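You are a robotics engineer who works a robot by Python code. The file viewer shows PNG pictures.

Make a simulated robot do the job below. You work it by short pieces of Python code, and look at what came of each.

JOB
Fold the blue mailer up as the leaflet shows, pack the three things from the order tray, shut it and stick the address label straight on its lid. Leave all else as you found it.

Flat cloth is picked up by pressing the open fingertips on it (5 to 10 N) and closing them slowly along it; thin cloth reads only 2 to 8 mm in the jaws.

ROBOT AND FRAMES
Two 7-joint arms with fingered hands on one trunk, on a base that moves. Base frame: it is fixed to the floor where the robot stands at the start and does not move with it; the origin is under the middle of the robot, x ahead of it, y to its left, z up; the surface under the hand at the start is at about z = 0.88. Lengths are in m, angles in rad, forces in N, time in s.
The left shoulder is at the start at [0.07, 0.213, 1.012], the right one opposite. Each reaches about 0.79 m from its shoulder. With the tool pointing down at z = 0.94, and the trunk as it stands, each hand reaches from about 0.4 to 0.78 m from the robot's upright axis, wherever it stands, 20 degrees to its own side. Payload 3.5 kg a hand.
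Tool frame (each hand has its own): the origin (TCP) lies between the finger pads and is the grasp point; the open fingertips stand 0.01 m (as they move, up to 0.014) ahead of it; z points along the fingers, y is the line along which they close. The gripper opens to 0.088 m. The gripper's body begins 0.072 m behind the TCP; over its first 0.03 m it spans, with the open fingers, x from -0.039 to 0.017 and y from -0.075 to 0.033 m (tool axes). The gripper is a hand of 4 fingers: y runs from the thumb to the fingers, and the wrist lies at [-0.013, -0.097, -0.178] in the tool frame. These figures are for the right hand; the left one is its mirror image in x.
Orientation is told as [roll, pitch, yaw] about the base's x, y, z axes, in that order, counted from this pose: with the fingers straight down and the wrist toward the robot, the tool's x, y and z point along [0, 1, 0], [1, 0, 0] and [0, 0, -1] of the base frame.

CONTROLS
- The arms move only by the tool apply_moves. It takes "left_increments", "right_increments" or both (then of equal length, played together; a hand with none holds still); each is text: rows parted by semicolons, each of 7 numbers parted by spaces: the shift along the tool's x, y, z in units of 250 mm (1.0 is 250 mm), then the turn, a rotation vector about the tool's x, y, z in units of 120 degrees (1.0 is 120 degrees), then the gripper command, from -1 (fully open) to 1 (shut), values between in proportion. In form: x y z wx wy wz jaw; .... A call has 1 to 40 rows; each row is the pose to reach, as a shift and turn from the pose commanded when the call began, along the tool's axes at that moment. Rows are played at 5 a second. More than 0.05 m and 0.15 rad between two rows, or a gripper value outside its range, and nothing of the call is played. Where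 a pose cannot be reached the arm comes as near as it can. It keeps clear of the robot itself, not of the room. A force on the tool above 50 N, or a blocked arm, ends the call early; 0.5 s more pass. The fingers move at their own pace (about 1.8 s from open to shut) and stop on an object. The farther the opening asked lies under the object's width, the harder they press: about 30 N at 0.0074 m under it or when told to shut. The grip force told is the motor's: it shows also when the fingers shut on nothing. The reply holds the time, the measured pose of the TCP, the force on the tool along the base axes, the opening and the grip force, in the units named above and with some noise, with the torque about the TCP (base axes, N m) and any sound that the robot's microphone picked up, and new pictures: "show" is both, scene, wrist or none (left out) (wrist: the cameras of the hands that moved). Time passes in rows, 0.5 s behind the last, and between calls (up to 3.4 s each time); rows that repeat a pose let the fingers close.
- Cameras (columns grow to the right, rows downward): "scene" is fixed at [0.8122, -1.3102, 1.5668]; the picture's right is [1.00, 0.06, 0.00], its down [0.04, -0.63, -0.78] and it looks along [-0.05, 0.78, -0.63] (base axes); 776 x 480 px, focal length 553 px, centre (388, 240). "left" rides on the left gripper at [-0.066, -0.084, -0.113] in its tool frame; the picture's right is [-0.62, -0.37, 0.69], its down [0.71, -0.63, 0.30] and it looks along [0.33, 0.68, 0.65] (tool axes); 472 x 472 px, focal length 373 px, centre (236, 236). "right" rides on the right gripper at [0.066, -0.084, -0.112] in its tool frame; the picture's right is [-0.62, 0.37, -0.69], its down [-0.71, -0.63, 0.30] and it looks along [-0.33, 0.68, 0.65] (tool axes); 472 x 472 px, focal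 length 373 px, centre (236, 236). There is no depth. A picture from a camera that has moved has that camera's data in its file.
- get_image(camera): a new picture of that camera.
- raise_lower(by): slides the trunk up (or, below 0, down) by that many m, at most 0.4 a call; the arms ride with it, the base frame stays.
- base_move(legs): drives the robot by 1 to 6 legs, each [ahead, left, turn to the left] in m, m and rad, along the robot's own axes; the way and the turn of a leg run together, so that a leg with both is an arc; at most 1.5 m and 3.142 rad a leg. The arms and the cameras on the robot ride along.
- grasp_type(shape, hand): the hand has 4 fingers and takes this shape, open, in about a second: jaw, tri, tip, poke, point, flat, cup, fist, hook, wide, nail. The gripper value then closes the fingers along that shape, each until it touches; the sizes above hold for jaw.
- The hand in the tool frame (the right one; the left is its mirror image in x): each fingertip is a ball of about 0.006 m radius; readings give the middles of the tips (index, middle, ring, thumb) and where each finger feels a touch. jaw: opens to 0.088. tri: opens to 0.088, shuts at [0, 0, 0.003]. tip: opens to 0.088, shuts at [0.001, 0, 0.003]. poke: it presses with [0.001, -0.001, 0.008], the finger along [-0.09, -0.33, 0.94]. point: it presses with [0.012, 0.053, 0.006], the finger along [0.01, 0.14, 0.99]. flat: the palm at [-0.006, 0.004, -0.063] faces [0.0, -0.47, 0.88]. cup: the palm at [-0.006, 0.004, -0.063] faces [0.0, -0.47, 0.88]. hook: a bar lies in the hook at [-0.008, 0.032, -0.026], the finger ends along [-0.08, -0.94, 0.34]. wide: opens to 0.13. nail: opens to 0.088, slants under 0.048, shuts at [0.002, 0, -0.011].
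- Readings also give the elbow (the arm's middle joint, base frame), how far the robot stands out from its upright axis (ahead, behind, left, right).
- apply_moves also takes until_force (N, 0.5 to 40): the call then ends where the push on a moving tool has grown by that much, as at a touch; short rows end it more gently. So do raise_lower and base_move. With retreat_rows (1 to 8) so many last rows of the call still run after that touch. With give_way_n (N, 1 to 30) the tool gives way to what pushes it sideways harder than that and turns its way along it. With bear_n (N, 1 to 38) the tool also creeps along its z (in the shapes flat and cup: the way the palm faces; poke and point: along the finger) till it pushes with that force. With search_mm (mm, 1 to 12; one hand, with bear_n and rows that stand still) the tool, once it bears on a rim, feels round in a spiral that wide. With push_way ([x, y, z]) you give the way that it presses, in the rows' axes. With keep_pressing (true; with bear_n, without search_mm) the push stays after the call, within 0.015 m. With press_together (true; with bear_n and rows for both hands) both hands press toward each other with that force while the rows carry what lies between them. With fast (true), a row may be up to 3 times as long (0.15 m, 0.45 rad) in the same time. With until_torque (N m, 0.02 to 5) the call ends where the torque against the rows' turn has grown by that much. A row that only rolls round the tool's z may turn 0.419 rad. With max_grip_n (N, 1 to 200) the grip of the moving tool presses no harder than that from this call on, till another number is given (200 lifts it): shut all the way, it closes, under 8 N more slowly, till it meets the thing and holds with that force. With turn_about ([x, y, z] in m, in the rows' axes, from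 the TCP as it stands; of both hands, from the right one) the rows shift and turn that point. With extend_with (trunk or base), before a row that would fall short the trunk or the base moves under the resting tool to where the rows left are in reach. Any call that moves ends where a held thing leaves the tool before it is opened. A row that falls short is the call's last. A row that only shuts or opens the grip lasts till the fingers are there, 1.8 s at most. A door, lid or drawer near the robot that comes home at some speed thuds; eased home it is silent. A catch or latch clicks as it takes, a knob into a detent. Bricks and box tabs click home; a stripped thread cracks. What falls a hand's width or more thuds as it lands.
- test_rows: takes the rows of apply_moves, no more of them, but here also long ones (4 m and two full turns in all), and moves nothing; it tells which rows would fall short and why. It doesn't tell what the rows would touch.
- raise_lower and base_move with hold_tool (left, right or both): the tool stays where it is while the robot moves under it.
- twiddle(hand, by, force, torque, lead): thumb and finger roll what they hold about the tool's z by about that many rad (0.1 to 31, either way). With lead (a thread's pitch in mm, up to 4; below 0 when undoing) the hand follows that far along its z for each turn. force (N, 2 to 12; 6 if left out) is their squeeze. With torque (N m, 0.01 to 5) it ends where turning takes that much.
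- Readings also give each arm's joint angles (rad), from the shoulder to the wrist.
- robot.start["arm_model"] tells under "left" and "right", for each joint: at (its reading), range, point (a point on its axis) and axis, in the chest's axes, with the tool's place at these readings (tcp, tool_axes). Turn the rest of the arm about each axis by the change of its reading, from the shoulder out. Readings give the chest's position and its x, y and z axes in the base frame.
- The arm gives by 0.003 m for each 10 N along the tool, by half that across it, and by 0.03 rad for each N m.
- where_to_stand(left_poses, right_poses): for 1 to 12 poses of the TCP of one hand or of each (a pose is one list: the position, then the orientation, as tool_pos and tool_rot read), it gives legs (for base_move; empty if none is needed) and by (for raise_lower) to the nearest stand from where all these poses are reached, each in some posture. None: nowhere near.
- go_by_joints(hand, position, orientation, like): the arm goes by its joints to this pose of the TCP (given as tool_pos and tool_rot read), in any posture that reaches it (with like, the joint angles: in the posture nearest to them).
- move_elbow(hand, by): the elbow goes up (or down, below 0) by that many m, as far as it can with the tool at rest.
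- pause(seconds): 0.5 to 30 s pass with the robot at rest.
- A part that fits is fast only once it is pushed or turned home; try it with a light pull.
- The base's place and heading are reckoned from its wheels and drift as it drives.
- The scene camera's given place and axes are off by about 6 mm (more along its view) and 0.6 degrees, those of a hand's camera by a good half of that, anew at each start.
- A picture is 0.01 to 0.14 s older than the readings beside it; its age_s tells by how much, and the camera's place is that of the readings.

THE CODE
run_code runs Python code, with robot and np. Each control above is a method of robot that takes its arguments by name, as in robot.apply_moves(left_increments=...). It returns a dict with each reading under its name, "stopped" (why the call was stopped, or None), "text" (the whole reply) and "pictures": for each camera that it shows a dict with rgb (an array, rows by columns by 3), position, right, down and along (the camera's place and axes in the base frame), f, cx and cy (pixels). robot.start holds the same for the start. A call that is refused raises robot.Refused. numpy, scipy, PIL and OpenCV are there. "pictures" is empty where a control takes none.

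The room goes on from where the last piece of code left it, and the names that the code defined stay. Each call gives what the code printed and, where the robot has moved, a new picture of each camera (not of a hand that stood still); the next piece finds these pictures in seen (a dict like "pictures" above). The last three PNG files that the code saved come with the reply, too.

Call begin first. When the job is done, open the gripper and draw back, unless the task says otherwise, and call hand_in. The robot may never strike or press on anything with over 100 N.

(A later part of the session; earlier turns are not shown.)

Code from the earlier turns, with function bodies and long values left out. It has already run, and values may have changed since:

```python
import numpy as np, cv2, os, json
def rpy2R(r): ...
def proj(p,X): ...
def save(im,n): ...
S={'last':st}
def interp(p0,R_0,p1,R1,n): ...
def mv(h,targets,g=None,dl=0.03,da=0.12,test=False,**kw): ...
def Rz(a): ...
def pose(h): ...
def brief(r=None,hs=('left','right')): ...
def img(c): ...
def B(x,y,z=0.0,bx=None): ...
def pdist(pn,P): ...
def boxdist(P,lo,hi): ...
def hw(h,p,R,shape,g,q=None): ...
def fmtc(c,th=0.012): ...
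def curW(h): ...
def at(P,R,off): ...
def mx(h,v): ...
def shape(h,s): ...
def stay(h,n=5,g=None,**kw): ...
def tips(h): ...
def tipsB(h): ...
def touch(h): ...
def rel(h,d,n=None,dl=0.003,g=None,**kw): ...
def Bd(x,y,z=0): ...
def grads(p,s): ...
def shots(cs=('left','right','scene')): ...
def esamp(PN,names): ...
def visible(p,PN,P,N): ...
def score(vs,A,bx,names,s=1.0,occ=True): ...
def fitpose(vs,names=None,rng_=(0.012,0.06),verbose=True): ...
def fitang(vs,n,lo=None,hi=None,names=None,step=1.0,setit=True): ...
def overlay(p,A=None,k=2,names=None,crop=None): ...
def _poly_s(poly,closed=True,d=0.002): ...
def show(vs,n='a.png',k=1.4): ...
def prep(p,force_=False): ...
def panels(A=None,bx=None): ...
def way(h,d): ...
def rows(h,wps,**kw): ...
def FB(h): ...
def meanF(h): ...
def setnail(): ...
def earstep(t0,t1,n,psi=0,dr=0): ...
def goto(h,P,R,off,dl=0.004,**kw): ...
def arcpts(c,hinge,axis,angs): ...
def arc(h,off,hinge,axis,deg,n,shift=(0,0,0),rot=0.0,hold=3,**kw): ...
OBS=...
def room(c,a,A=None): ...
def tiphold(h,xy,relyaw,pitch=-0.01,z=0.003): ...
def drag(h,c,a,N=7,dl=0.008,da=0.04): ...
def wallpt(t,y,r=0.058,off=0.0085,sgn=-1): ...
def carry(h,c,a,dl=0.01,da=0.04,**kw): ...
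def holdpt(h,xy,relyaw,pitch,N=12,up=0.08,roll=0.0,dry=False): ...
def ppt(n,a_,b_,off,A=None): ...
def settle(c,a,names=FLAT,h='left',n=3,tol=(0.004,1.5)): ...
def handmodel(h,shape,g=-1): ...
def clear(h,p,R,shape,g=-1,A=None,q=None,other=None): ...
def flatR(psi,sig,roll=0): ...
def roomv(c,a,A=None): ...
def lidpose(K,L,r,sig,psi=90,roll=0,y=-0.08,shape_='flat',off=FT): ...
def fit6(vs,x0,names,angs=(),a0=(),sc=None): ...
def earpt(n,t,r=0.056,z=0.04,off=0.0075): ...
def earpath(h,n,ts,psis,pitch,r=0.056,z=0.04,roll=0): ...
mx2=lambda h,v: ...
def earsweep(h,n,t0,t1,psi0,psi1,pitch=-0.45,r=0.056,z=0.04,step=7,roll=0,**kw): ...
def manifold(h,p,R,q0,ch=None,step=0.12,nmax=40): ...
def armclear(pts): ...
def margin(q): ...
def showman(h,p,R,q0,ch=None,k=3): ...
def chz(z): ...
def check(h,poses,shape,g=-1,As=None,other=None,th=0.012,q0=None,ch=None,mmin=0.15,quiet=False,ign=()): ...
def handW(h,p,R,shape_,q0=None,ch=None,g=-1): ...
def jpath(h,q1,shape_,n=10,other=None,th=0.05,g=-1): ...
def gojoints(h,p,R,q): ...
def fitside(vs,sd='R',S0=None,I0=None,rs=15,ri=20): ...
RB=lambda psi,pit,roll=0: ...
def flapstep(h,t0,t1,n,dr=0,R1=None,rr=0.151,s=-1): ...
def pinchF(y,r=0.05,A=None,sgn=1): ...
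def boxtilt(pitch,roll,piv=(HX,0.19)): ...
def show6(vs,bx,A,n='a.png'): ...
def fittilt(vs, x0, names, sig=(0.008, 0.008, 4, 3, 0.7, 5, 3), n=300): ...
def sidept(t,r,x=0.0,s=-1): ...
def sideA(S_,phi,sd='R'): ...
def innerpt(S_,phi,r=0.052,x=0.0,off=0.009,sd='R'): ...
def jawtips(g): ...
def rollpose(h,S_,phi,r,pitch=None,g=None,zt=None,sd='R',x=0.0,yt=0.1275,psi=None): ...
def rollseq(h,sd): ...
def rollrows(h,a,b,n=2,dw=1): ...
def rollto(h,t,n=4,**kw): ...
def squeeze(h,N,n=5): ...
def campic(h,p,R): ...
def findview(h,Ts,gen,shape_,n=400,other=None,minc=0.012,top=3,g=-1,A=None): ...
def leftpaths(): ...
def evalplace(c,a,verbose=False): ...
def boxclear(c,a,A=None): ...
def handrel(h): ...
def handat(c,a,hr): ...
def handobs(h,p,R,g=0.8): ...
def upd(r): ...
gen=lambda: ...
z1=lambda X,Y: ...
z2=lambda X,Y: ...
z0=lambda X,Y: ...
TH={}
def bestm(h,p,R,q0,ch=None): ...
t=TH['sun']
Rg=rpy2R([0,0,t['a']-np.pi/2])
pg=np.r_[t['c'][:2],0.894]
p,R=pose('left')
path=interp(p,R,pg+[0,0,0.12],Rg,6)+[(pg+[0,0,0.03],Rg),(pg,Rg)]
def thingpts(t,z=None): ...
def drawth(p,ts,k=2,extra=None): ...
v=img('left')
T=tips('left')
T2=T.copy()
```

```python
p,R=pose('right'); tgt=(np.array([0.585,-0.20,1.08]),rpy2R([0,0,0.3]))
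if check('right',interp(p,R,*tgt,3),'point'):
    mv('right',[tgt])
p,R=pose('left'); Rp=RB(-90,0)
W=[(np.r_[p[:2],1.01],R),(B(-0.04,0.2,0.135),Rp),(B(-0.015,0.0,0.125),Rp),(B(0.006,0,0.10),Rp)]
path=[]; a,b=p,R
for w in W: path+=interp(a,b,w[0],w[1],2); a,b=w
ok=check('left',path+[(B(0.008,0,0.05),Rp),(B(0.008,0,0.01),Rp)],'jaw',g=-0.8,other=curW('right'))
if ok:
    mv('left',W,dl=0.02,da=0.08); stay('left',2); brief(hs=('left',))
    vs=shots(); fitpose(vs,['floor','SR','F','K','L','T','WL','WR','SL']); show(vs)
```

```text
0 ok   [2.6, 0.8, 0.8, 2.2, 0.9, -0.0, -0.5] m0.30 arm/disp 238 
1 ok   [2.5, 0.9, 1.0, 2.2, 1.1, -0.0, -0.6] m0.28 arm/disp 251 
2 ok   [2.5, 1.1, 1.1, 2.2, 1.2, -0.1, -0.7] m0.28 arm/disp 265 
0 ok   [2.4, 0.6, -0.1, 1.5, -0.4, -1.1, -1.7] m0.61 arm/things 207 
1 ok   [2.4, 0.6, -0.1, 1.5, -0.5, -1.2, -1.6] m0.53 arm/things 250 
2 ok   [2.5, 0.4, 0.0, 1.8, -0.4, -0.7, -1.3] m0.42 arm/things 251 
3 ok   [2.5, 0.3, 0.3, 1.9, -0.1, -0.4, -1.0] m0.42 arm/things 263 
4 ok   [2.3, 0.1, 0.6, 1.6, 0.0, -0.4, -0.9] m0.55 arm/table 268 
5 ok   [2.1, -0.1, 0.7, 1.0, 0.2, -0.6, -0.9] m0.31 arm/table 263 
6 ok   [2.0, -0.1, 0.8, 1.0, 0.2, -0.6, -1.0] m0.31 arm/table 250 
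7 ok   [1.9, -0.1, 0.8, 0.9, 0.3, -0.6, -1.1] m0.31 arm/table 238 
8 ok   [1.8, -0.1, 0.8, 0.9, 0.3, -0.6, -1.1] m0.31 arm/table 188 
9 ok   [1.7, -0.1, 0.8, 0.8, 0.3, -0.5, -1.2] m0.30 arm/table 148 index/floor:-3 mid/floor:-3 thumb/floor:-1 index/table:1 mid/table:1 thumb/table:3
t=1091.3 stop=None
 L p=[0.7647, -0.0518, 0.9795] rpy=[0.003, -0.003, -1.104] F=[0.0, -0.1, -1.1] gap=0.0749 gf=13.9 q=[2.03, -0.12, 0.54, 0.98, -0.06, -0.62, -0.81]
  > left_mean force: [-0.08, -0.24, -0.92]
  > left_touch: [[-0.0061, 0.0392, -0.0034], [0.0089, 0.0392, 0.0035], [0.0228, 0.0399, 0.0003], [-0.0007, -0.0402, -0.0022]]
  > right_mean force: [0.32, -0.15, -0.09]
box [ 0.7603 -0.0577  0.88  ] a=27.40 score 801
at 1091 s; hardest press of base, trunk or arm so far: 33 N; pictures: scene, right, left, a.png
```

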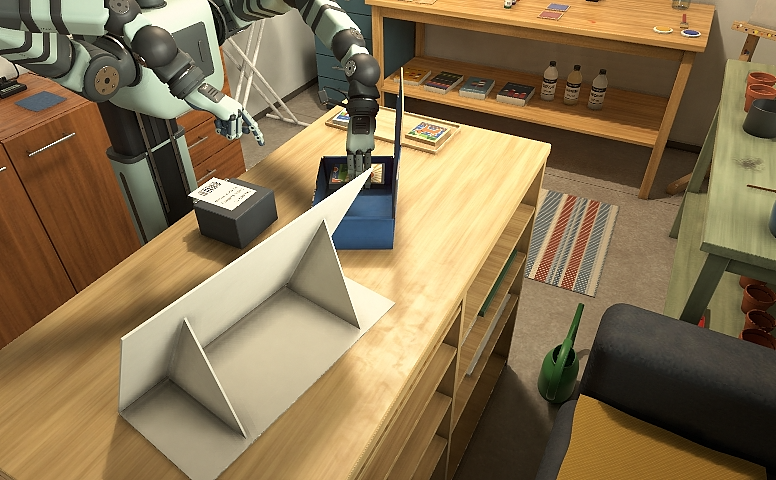

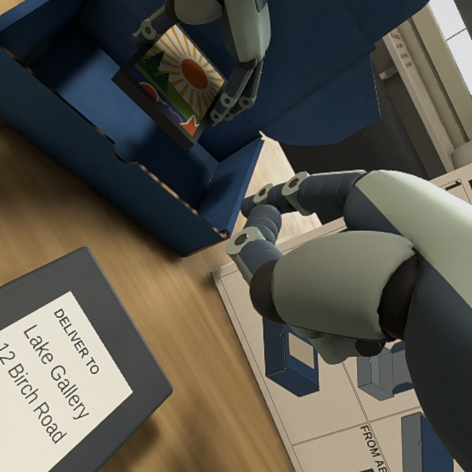

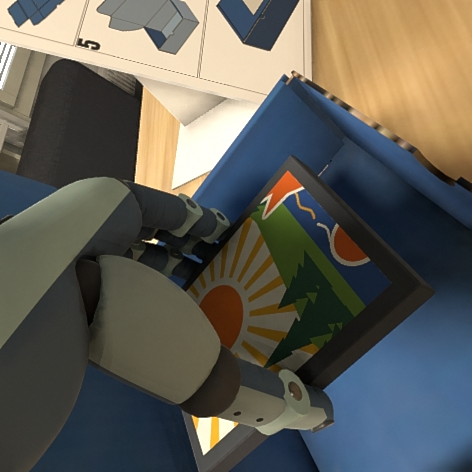

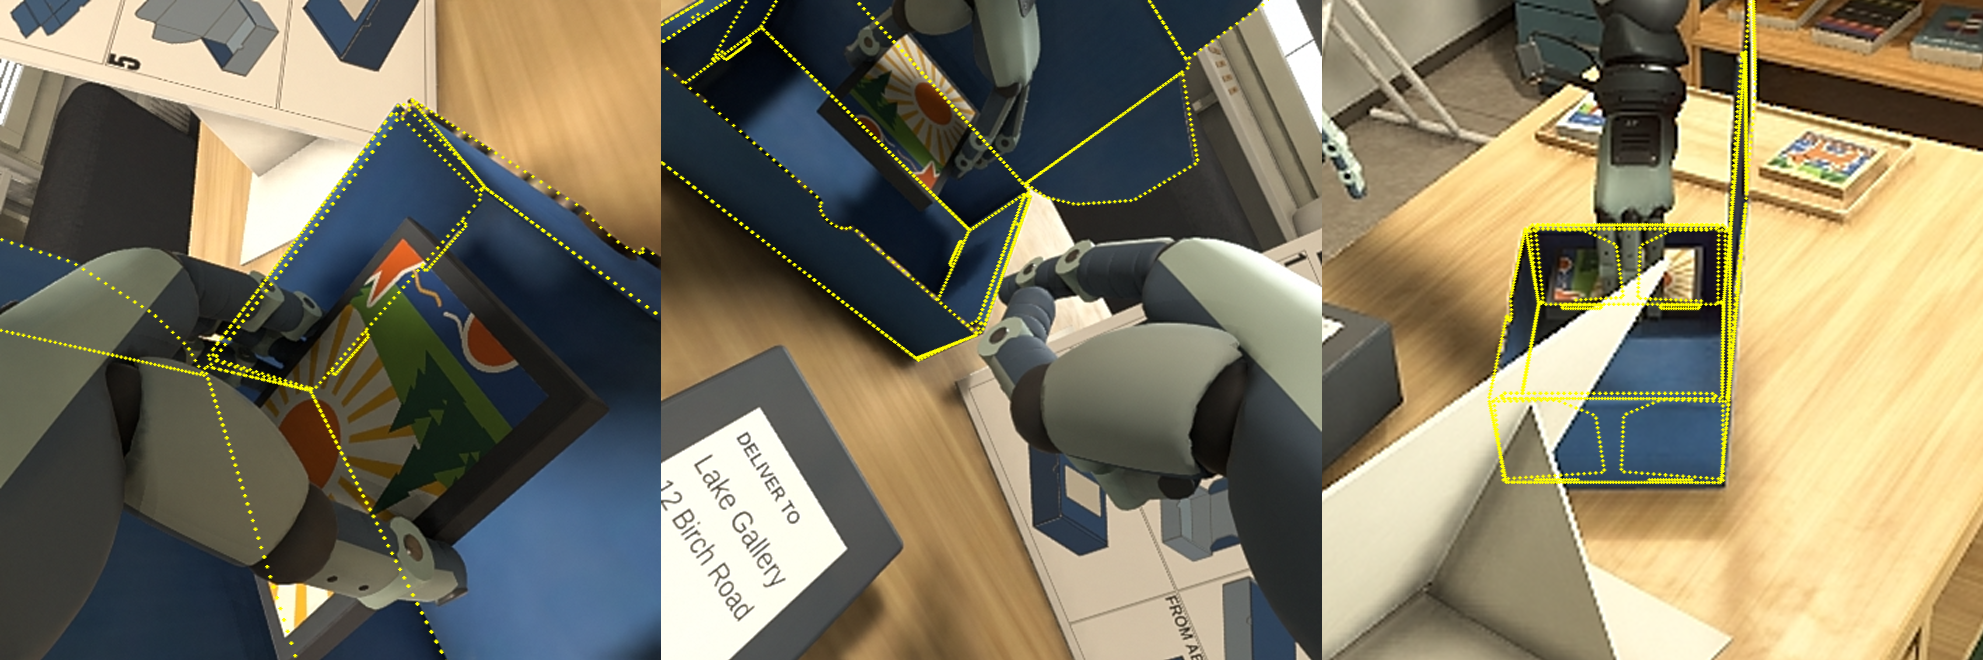

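```python
Rp=RB(-90,0)
mv('left',[(B(0.008,0,0.025),Rp)],dl=0.012); mv('left',[(B(0.008,0,0.008),Rp)],dl=0.002,until_force=2.5); brief(hs=('left',)); print(tipsB('left'))
if S['last']['stopped']:
    stay('left',5,-1.0); brief(hs=('left',)); mv('left',[(B(0.004,0,0.125),Rp)],dl=0.015); brief(hs=('left',))
```

```text
t=1095.4 stop=stopped in row 9 (left hand): the force on the tool changed by as much as was asked; the commanded pose now lies on the row's line, as far along as the tool got
 L p=[0.7677, -0.0535, 0.8934] rpy=[-0.001, 0.0, -1.096] F=[-0.2, 0.1, 0.9] gap=0.0748 gf=13.9 q=[1.84, -0.16, 0.48, 0.9, -0.09, -0.53, -0.85]
  > left_touch: [[-0.0056, 0.04, -0.0025], [0.0093, 0.0397, 0.0051], [0.0227, 0.0394, 0.0], [0.0, -0.0406, -0.0019]]
[[ 0.0037 -0.0436  0.0094]
 [ 0.0171 -0.043   0.0101]
 [ 0.0316 -0.0446  0.0143]
 [ 0.0083  0.0452  0.012 ]]
t=1097.6 stop=None
 L p=[0.7676, -0.0536, 0.8933] rpy=[-0.001, 0.003, -1.095] F=[-0.4, -0.8, 0.0] gap=0.0803 gf=0.1 q=[1.84, -0.16, 0.48, 0.9, -0.08, -0.53, -0.85]
  > left_mean force: [-0.13, 0.03, 0.06]
  > right_mean force: [-0.02, -0.06, 0.08]
t=1100.2 stop=None
 L p=[0.7622, -0.0543, 1.005] rpy=[-0.001, -0.005, -1.094] F=[0.2, -0.5, 0.8] gap=0.0803 gf=0.1 q=[2.08, -0.13, 0.53, 0.99, -0.07, -0.66, -0.76]
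at 1101 s; hardest press of base, trunk or arm so far: 33 N; pictures: scene, left
```

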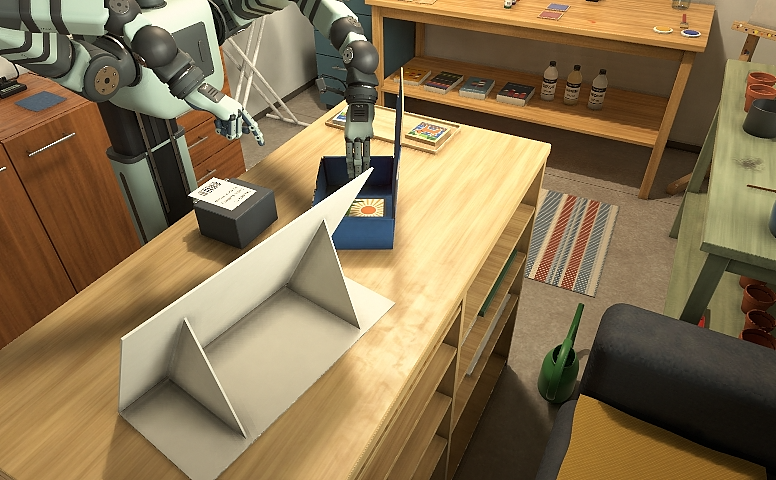

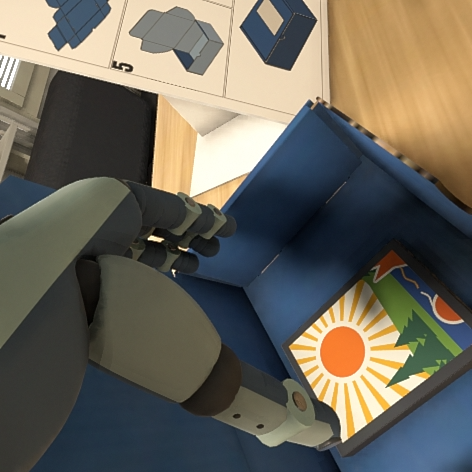

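```python
t=TH['dog']; Rg=rpy2R([0,0,t['a']-np.pi/2]); pg=np.r_[t['c'][:2],0.893]
p,R=pose('left'); W=[(B(-0.045,0.05,0.135),Rp),(B(-0.045,0.24,0.135),Rp),(np.array([0.70,0.33,0.99]),Rg)]
def pathof(h,W,n=2):
    a,b=pose(h); out=[]
    for w in W: out+=interp(a,b,w[0],w[1],n); a,b=w[0],w[1]
    return out
ok=check('left',pathof('left',W)+[(pg+[0,0,0.06],Rg),(pg+[0,0,0.02],Rg),(pg,Rg)],'jaw',g=-1)
if ok:
    mv('left',W); shape('left','wide'); WT={}
    for g in [-1,-0.75,-0.5,-0.3]:
        stay('left',4,g); WT[g]=np.array(S['last']['left_fingertips']); print(g,S['last']['left_finger_gap'],np.round(WT[g],4).tolist())
```

```text
0 ok   [2.2, -0.0, 0.6, 1.2, 0.1, -0.5, -0.8] m0.37 arm/table 268 
1 ok   [2.2, 0.1, 0.7, 1.4, 0.2, -0.5, -0.9] m0.48 arm/table 273 
2 ok   [2.3, 0.4, 0.8, 1.8, 0.3, -0.4, -1.1] m0.64 arm/table 273 
3 ok   [2.4, 0.7, 0.8, 2.0, 0.5, -0.3, -1.2] m0.50 arm/things 257 
4 ok   [2.3, 0.8, 0.6, 1.6, 0.4, -0.8, -1.8] m0.64 arm/things 241 
5 ok   [2.1, 0.6, 0.4, 1.1, 0.2, -1.3, -2.0] m0.69 arm/things 231 
6 ok   [1.8, 0.5, 0.5, 0.5, -0.1, -1.5, -1.9] m0.50 arm/things 195 
7 ok   [1.7, 0.5, 0.5, 0.5, -0.1, -1.5, -1.8] m0.42 arm/things 155 index/things:5 mid/things:5 thumb/things:7
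8 ok   [1.6, 0.5, 0.6, 0.4, -0.1, -1.5, -1.9] m0.36 arm/things 136 thumb/things:-6 index/tray:-6 index/things:-6 mid/tray:-6 mid/things:-6 thumb/tray:-5 index/table:4 mid/table:4 thumb/table:6
-1 0.1296 [[-0.0056, 0.0705, -0.0121], [0.0103, 0.0712, -0.0108], [0.024, 0.0712, -0.0143], [-0.0011, -0.0718, -0.0128]]
-0.75 0.1123 [[-0.0047, 0.0627, -0.0044], [0.0084, 0.0625, -0.0052], [0.0235, 0.0631, -0.0084], [-0.0002, -0.0627, -0.006]]
-0.5 0.0952 [[-0.0059, 0.0545, -0.0003], [0.009, 0.0549, 0.0006], [0.0239, 0.0547, -0.003], [0.0007, -0.0552, -0.0012]]
-0.3 0.0865 [[-0.0053, 0.0482, 0.0031], [0.0094, 0.0474, 0.0038], [0.0229, 0.0482, -0.0004], [-0.0003, -0.0502, 0.0022]]
at 1115 s; hardest press of base, trunk or arm so far: 33 N; pictures: scene, left
```

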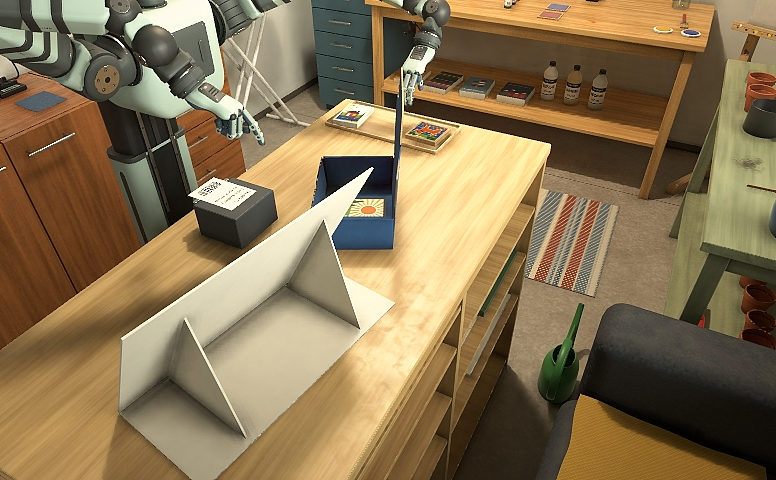

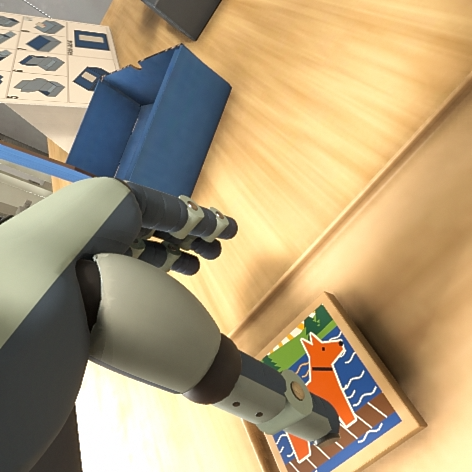

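```python
pg=np.r_[TH['dog']['c'][:2]+[-0.003,-0.001],0.8935]
mv('left',[(pg+[0,0,0.05],Rg,-0.6),(pg+[0,0,0.018],Rg,-0.6)],dl=0.015); stay('left',2); brief(hs=('left',))
v=img('left'); T=tips('left'); T2=T.copy(); T2[:,2]=0.897; print(np.round(T,4))
save(drawth(v,[TH['dog']],extra=np.vstack([T,T2])),'a.png')
```

```text
t=1118.7 stop=None
 L p=[0.7455, 0.3299, 0.9135] rpy=[-0.001, 0.007, -1.635] F=[0.7, -0.0, 0.4] gap=0.0992 gf=0.1 q=[1.68, 0.5, 0.48, 0.52, -0.34, -1.45, -1.67]
  > left_mean force: [-0.06, 0.03, 0.16]
  > right_mean force: [-0.27, 0.19, -0.08]
[[0.7369 0.2766 0.913 ]
 [0.7507 0.2714 0.9144]
 [0.7642 0.2708 0.917 ]
 [0.7491 0.3884 0.9168]]
at 1119 s; hardest press of base, trunk or arm so far: 33 N; pictures: scene, left, a.png
```

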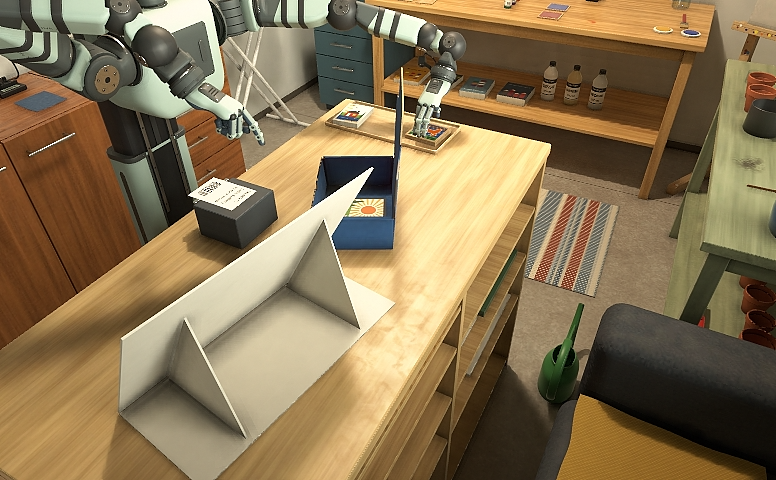

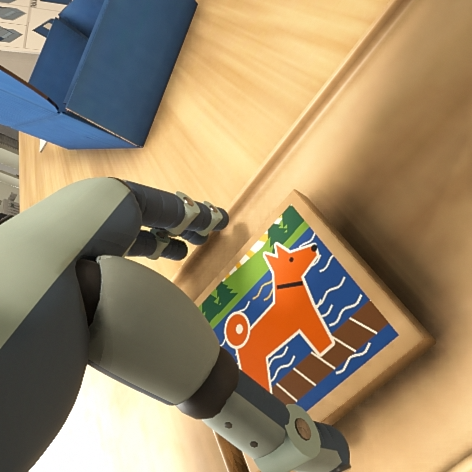

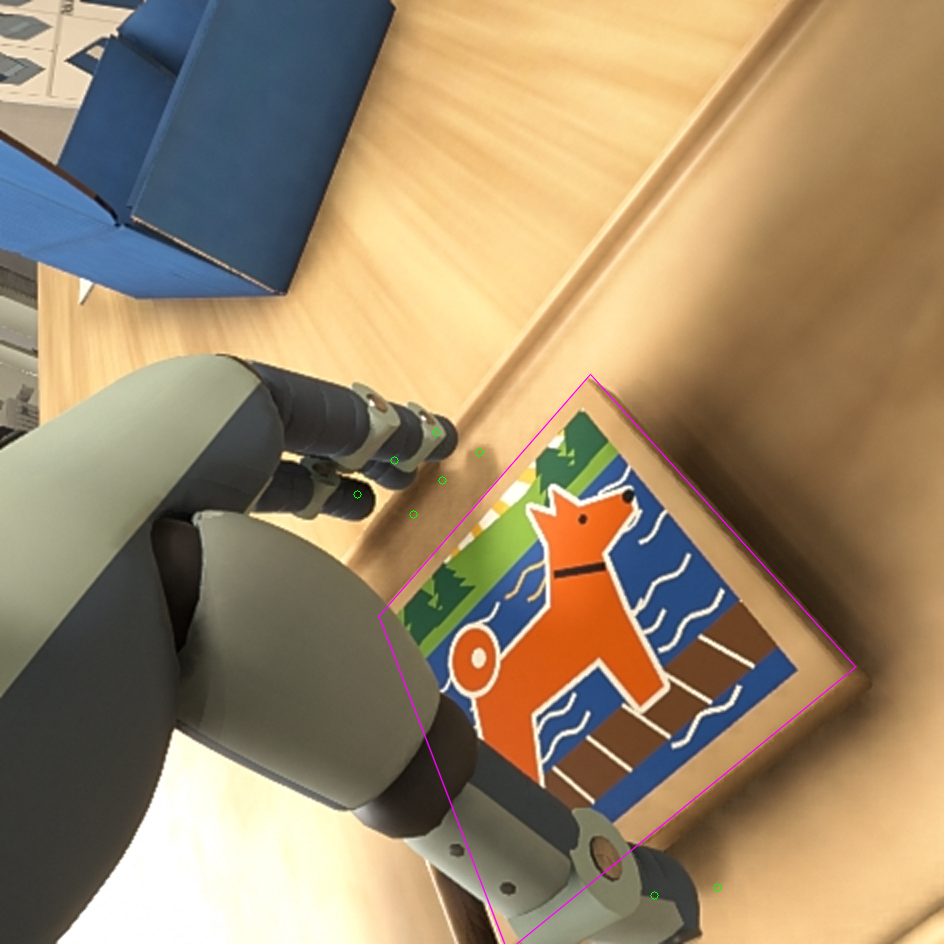

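```python
pg=np.r_[TH['dog']['c'][:2]+[-0.003,0.0],0.892]
mv('left',[(pg,Rg)],dl=0.003,until_force=3); stay('left',2); brief(hs=('left',)); print(np.round(tips('left'),4))
r=stay('left',6,1.0,max_grip_n=14); brief(hs=('left',)); print(np.round(tips('left'),4))
if 0.078<r['left_finger_gap']<0.092:
    rel('left',[0,0,0.03],dl=0.006); stay('left',3); brief(hs=('left',)); print(np.round(tips('left'),4))
```

```text
t=1121.2 stop=None
 L p=[0.7449, 0.3317, 0.8902] rpy=[0.001, -0.001, -1.626] F=[-0.4, 0.6, 1.0] gap=0.0992 gf=0.2 q=[1.61, 0.49, 0.52, 0.47, -0.32, -1.45, -1.7]
  > left_mean force: [0.22, -0.36, 0.2]
  > right_mean force: [-0.16, 0.12, 0.03]
[[0.7381 0.2774 0.89  ]
 [0.7507 0.2733 0.8916]
 [0.7642 0.2729 0.8942]
 [0.748  0.3902 0.893 ]]
t=1123.1 stop=None
 L p=[0.745, 0.3321, 0.8915] rpy=[0.004, -0.004, -1.624] F=[-0.1, 0.2, 5.2] gap=0.0891 gf=14.0 q=[1.61, 0.49, 0.52, 0.46, -0.32, -1.45, -1.7]
  > left_mean force: [-0.27, -0.55, 2.88]
  > left_touch: [[-0.0052, 0.0406, -0.0028], [0.0071, 0.0492, 0.0091], [0.023, 0.0416, 0.0], [0.0, -0.05, -0.0029]]
  > right_mean force: [0.0, -0.15, -0.08]
[[0.7382 0.2863 0.8898]
 [0.7513 0.2848 0.8886]
 [0.7651 0.2856 0.8917]
 [0.7472 0.3856 0.893 ]]
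t=1125.7 stop=None
 L p=[0.7461, 0.3319, 0.921] rpy=[-0.001, -0.002, -1.625] F=[-0.6, 0.1, -1.4] gap=0.0874 gf=13.9 q=[1.7, 0.51, 0.48, 0.54, -0.34, -1.45, -1.66]
  > left_mean force: [0.08, 0.06, -0.77]
  > left_touch: [[-0.0053, 0.0415, -0.0025], [0.0096, 0.0409, 0.0036], [0.023, 0.0412, 0.0013], [0.0006, -0.0494, -0.0022]]
  > right_mean force: [-0.11, 0.07, 0.01]
[[0.7392 0.2864 0.9164]
 [0.753  0.2859 0.9187]
 [0.7666 0.2857 0.9205]
 [0.7495 0.3844 0.9195]]
at 1126 s; hardest press of base, trunk or arm so far: 33 N; pictures: scene, left
```

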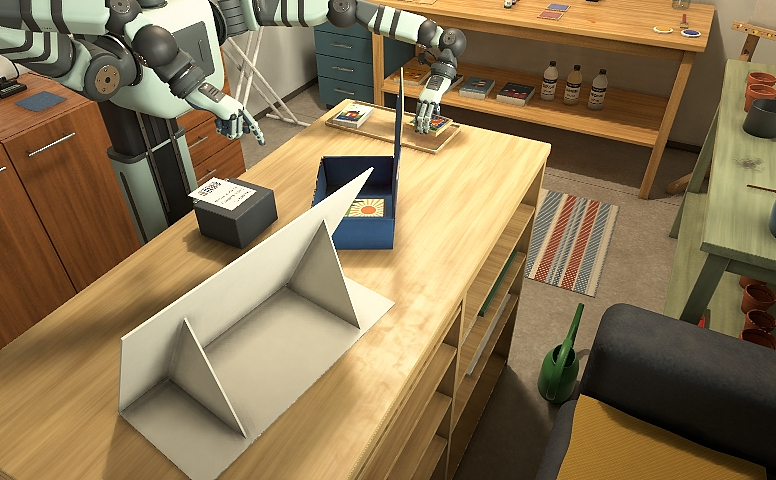

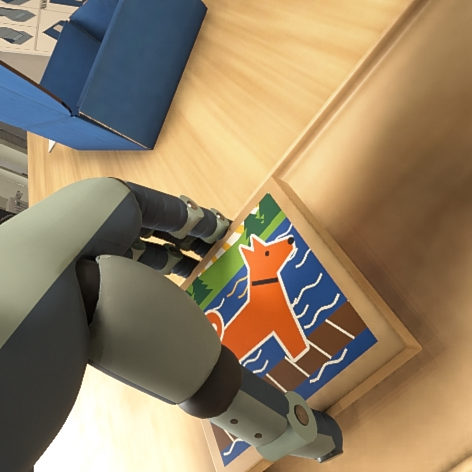

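```python
p,R=pose('left')
W=[(np.array([0.70,0.33,1.005]),R),(B(-0.045,0.24,0.135),Rp),(B(-0.035,0.12,0.135),Rp),(B(-0.01,-0.003,0.125),Rp),(B(0.005,-0.003,0.10),Rp)]
ok=check('left',pathof('left',W)+[(B(0.005,0,0.05),Rp),(B(0.005,0,0.025),Rp)],'jaw',g=-1,other=curW('right'),quiet=True)
if ok:
    mv('left',W,dl=0.02,da=0.08); mv('left',[(B(0.005,-0.003,0.04),Rp)],dl=0.012); brief(hs=('left',))
    mv('left',[(B(0.005,-0.003,0.018),Rp)],dl=0.002,until_force=2.5); brief(hs=('left',)); print(tipsB('left'))
```

```text
t=1134.9 stop=None
 L p=[0.7652, -0.0554, 0.9205] rpy=[0.001, -0.001, -1.092] F=[-0.4, -0.2, -1.2] gap=0.0906 gf=13.8 q=[1.92, -0.16, 0.45, 0.96, -0.12, -0.53, -0.78]
  > left_touch: [[-0.0063, 0.0413, -0.0017], [0.0071, 0.0416, 0.0042], [0.0231, 0.0416, 0.001], [-0.0006, -0.0486, -0.002]]
t=1137.4 stop=stopped in row 10 (left hand): the force on the tool changed by as much as was asked; the commanded pose now lies on the row's line, as far along as the tool got
 L p=[0.7658, -0.0586, 0.9056] rpy=[0.001, 0.0, -1.095] F=[0.2, -0.9, 0.6] gap=0.0901 gf=14.0 q=[1.88, -0.18, 0.44, 0.92, -0.13, -0.53, -0.79]
  > left_touch: [[-0.0051, 0.0404, -0.0023], [0.0093, 0.041, 0.0045], [0.0228, 0.0412, 0.0014], [-0.0004, -0.0489, -0.0017]]
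[[-0.0009 -0.0481  0.0217]
 [ 0.0134 -0.0502  0.0217]
 [ 0.0278 -0.048   0.0246]
 [ 0.005   0.0495  0.0265]]
at 1137 s; hardest press of base, trunk or arm so far: 33 N; pictures: scene, left
```

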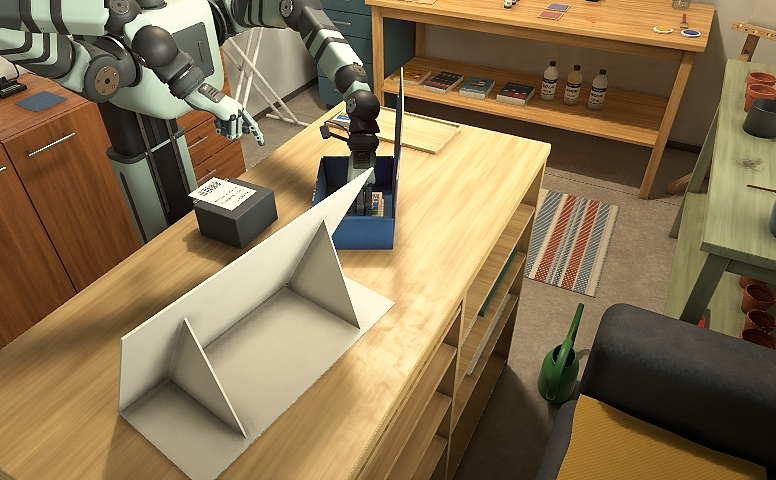

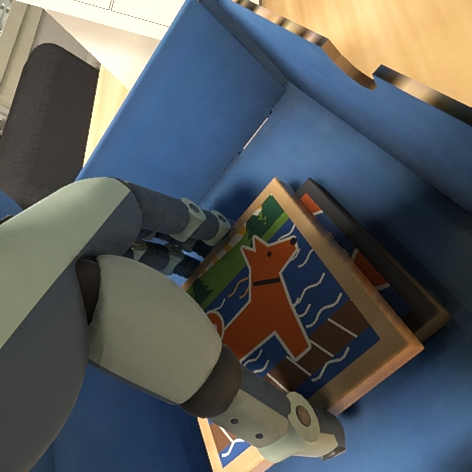

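```python
stay('left',5,-0.7); brief(hs=('left',)); mv('left',[(B(0.002,-0.003,0.125),Rp)],dl=0.015); v1=img('left')
t=TH['house']; Rg=rpy2R([0,0,t['a']-np.pi/2]); pg=np.r_[t['c'][:2],0.886]
W=[(B(-0.045,0.05,0.135),Rp),(B(-0.06,0.24,0.135),Rp),(pg+[0.01,0,0.09],Rg,-0.85),(pg+[0,0.002,0.024],Rg,-0.85)]
ok=check('left',pathof('left',W)+[(pg,Rg)],'jaw',g=-1,quiet=True); print(ok,check.mm)
if ok:
    mv('left',W[:3]); mv('left',W[3:],dl=0.012); stay('left',2); brief(hs=('left',))
    v=img('left'); T=tips('left'); T2=T.copy(); T2[:,2]=0.8985; print(np.round(T,4))
    save(np.hstack([cv2.resize(v1['rgb'],None,fx=2,fy=2),drawth(v,[TH['house']],extra=np.vstack([T,T2]))]),'a.png')
```

```text
t=1139.6 stop=None
 L p=[0.7658, -0.0584, 0.9055] rpy=[0.004, 0.004, -1.096] F=[0.9, 0.2, 0.1] gap=0.1053 gf=0.0 q=[1.88, -0.18, 0.44, 0.92, -0.12, -0.53, -0.79]
  > left_mean force: [-0.05, -0.02, 0.1]
  > right_mean force: [0.09, 0.06, -0.03]
True 0.34882216238376434
t=1148.9 stop=None
 L p=[0.5218, 0.3325, 0.9094] rpy=[0.002, 0.0, -1.467] F=[-0.5, -0.0, 0.2] gap=0.1219 gf=0.0 q=[2.6, 0.66, -0.37, 1.99, -0.31, -0.7, -1.94]
  > left_mean force: [0.06, -0.25, 0.24]
  > right_mean force: [-0.24, 0.0, -0.09]
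[[0.5237 0.2674 0.917 ]
 [0.5376 0.2667 0.9167]
 [0.5517 0.268  0.92  ]
 [0.5153 0.398  0.9184]]
at 1149 s; hardest press of base, trunk or arm so far: 33 N; pictures: scene, left, a.png
```

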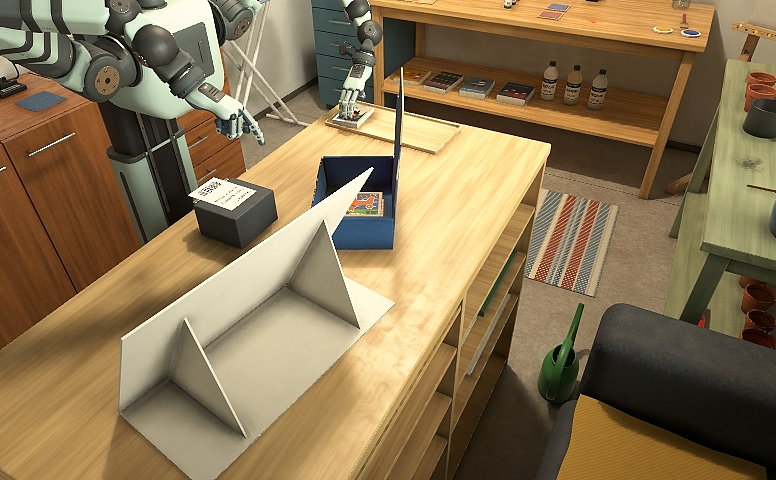

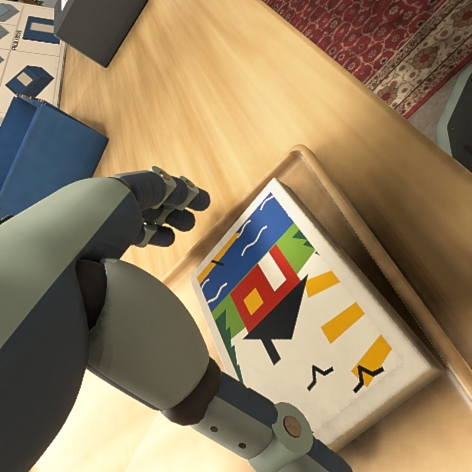

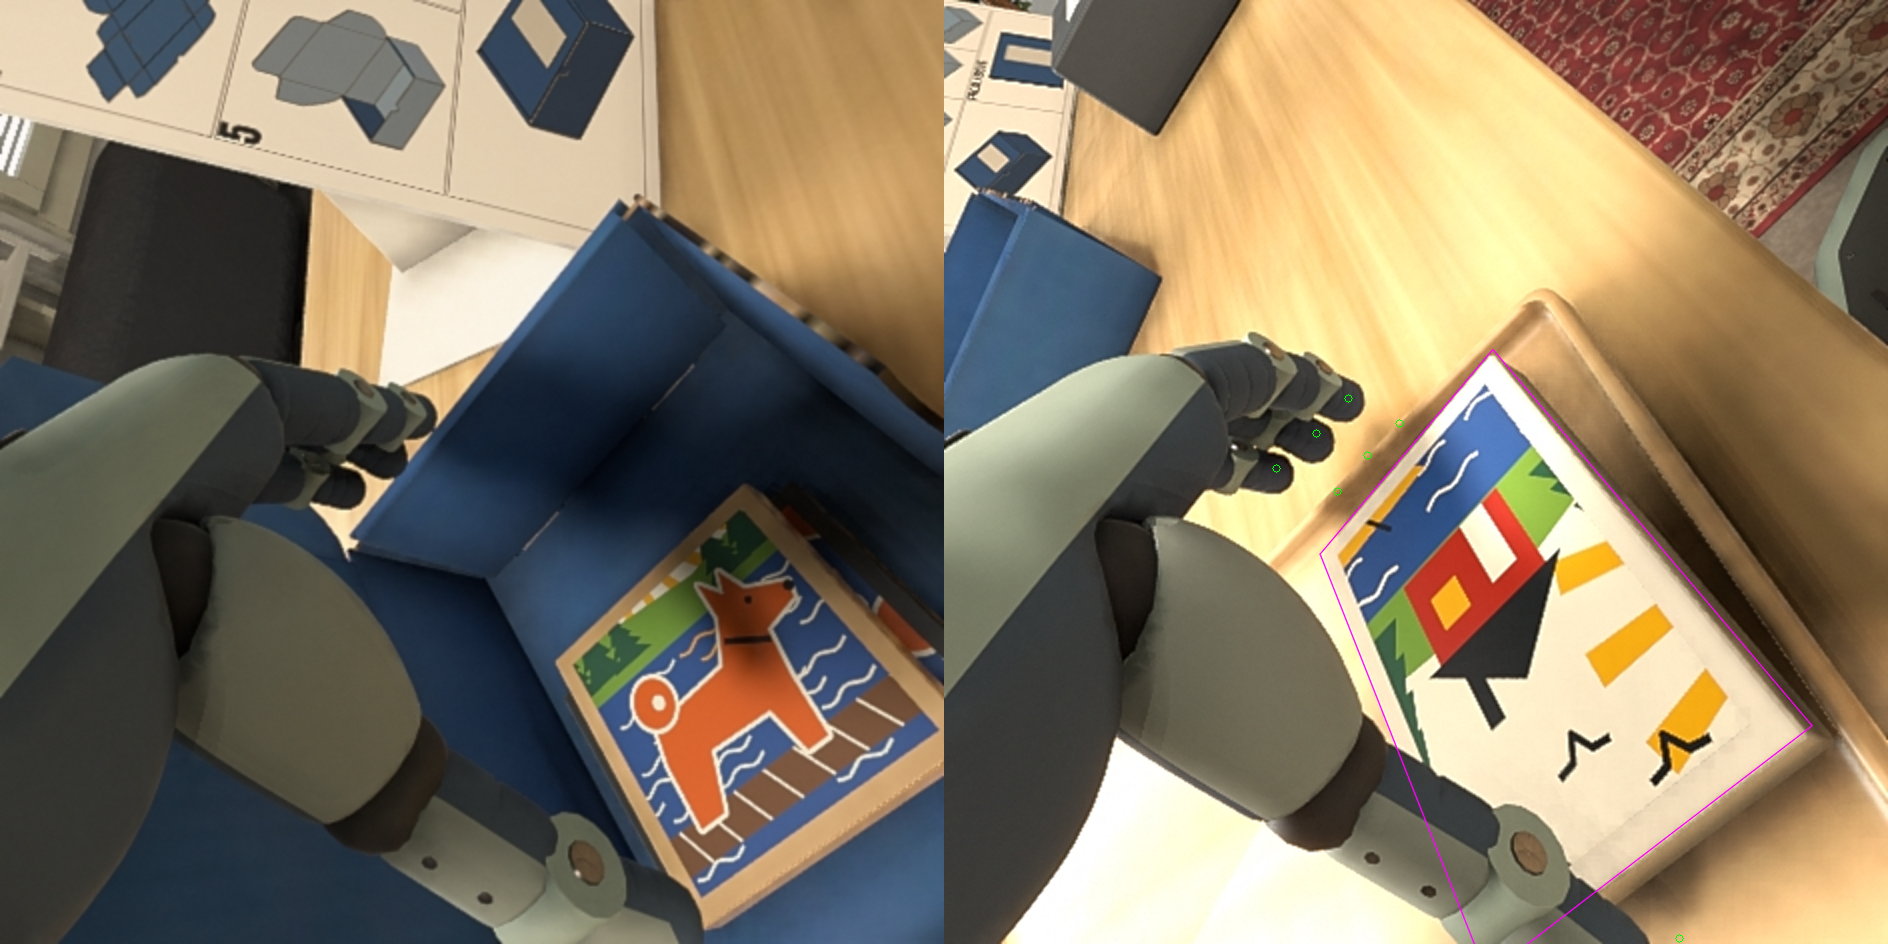

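```python
pg=np.r_[TH['house']['c'][:2]+[0,0.0035],0.8855]
mv('left',[(pg+[0,0,0.018],Rg),(pg,Rg)],dl=0.002,until_force=2.5); stay('left',2); brief(hs=('left',)); print(np.round(tips('left'),4))
```

```text
t=1152.5 stop=None
 L p=[0.5228, 0.3343, 0.8861] rpy=[0.001, 0.002, -1.476] F=[-0.2, -0.4, 0.3] gap=0.1219 gf=0.1 q=[2.51, 0.68, -0.34, 1.96, -0.32, -0.66, -1.98]
  > left_mean force: [0.49, 0.08, -0.01]
  > right_mean force: [-0.2, -0.29, -0.09]
[[0.524  0.2692 0.8936]
 [0.538  0.2684 0.8933]
 [0.5521 0.2696 0.8966]
 [0.5168 0.3999 0.8952]]
at 1153 s; hardest press of base, trunk or arm so far: 33 N; pictures: scene, left
```

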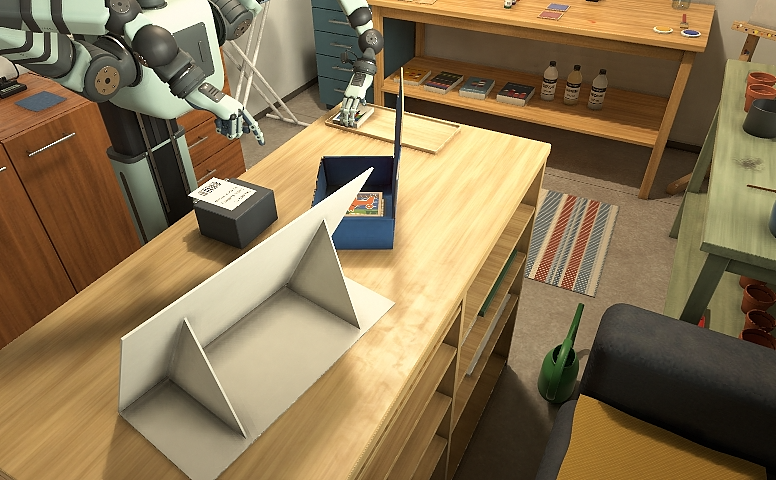

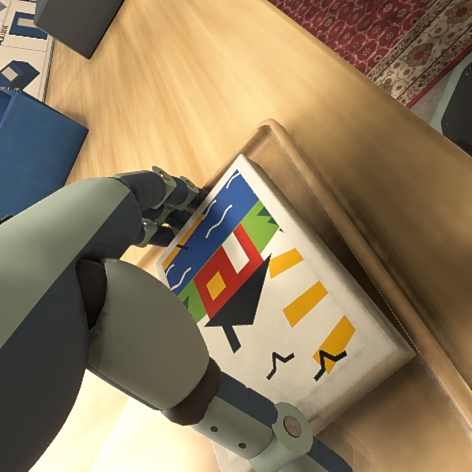

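```python
r=stay('left',6,1.0,max_grip_n=14); brief(hs=('left',)); print(np.round(tips('left'),4))
if 0.10<r['left_finger_gap']<0.116:
    rel('left',[0.002,0,0.025],dl=0.005); stay('left',3); brief(hs=('left',)); print(np.round(tips('left'),4))
```

```text
t=1154.6 stop=None
 L p=[0.5224, 0.3337, 0.8874] rpy=[0.002, -0.006, -1.478] F=[0.7, -1.1, 3.9] gap=0.1074 gf=13.9 q=[2.51, 0.68, -0.34, 1.95, -0.33, -0.67, -1.98]
  > left_mean force: [-0.27, -0.56, 2.73]
  > left_touch: [[-0.0058, 0.0553, -0.0093], [0.0091, 0.0545, -0.0031], [0.0229, 0.055, -0.0081], [-0.0004, -0.055, -0.0099]]
  > right_mean force: [0.08, -0.09, 0.11]
[[0.5225 0.2738 0.8922]
 [0.5371 0.2755 0.8895]
 [0.5503 0.2767 0.8919]
 [0.5155 0.3935 0.8909]]
t=1156.9 stop=None
 L p=[0.5253, 0.3342, 0.9099] rpy=[0.002, -0.001, -1.477] F=[-0.0, -0.7, -1.2] gap=0.1070 gf=14.3 q=[2.59, 0.66, -0.36, 1.97, -0.32, -0.71, -1.94]
  > left_mean force: [-0.01, 0.0, -0.95]
  > left_touch: [[-0.0063, 0.0539, -0.0085], [0.0093, 0.0542, -0.001], [0.0231, 0.0539, -0.0071], [0.0002, -0.0566, -0.0102]]
  > right_mean force: [-0.33, -0.14, -0.1]
[[0.5263 0.2749 0.9127]
 [0.5392 0.277  0.9108]
 [0.5539 0.2789 0.9136]
 [0.5189 0.3961 0.9137]]
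at 1157 s; hardest press of base, trunk or arm so far: 33 N; pictures: scene, left
```

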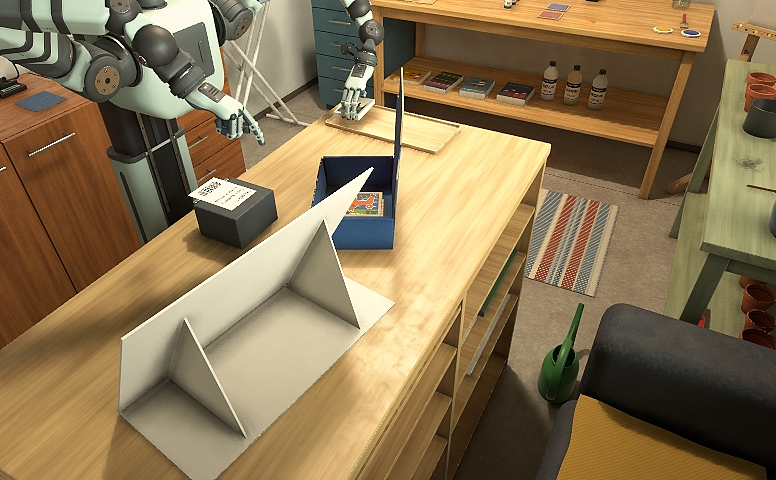

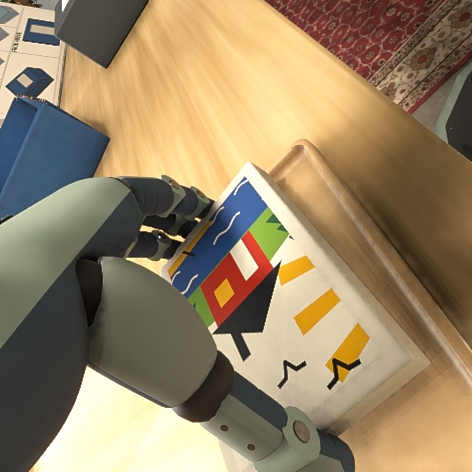

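```python
p,R=pose('left')
W=[(np.array([0.56,0.32,1.0]),R),(B(-0.05,0.22,0.13),Rp),(B(-0.035,0.1,0.13),Rp),(B(-0.005,0,0.12),Rp),(B(0.008,0,0.095),Rp)]
ok=check('left',pathof('left',W)+[(B(0.008,0,0.05),Rp),(B(0.008,0,0.025),Rp)],'jaw',g=-1,other=curW('right'),quiet=True)
if ok:
    mv('left',W,dl=0.02,da=0.08); mv('left',[(B(0.008,0,0.048),Rp)],dl=0.012); brief(hs=('left',))
    r=mv('left',[(B(0.008,0,0.024),Rp)],dl=0.002,until_force=2.5); brief(hs=('left',)); print(tipsB('left'))
    if r['stopped'] and 'force' in r['stopped']:
        stay('left',5,-0.95); mv('left',[(B(0.002,0,0.13),Rp)],dl=0.015); brief(hs=('left',))
        vs=shots(); fitpose(vs,['floor','SR','F','K','L','T','WL','WR','SL']); show(vs)
```

```text
t=1165.8 stop=None
 L p=[0.7676, -0.055, 0.9267] rpy=[-0.009, 0.0, -1.101] F=[-0.3, 0.4, -0.6] gap=0.1069 gf=13.8 q=[1.92, -0.16, 0.46, 0.92, -0.12, -0.58, -0.78]
  > left_touch: [[-0.0059, 0.0552, -0.0088], [0.0093, 0.054, -0.0008], [0.0234, 0.0546, -0.0075], [-0.001, -0.0552, -0.0097]]
t=1168.3 stop=stopped in row 10 (left hand): the force on the tool changed by as much as was asked; the commanded pose now lies on the row's line, as far along as the tool got
 L p=[0.7676, -0.0524, 0.9125] rpy=[0.001, 0.001, -1.092] F=[0.8, 0.1, 0.3] gap=0.1070 gf=13.8 q=[1.89, -0.16, 0.45, 0.92, -0.12, -0.55, -0.79]
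  > left_touch: [[-0.0069, 0.0545, -0.0088], [0.0077, 0.0548, -0.0017], [0.0218, 0.0542, -0.0076], [-0.0007, -0.0549, -0.0096]]
[[ 0.0035 -0.0573  0.0373]
 [ 0.0167 -0.0561  0.0332]
 [ 0.0317 -0.0571  0.0371]
 [ 0.0075  0.0609  0.036 ]]
t=1172.1 stop=None
 L p=[0.7623, -0.0584, 1.0108] rpy=[-0.0, -0.004, -1.09] F=[0.2, -0.2, 0.2] gap=0.1270 gf=0.1 q=[2.1, -0.14, 0.5, 0.98, -0.11, -0.67, -0.71]
box [ 0.7604 -0.0587  0.88  ] a=27.66 score 833
at 1172 s; hardest press of base, trunk or arm so far: 33 N; pictures: scene, left, a.png
```

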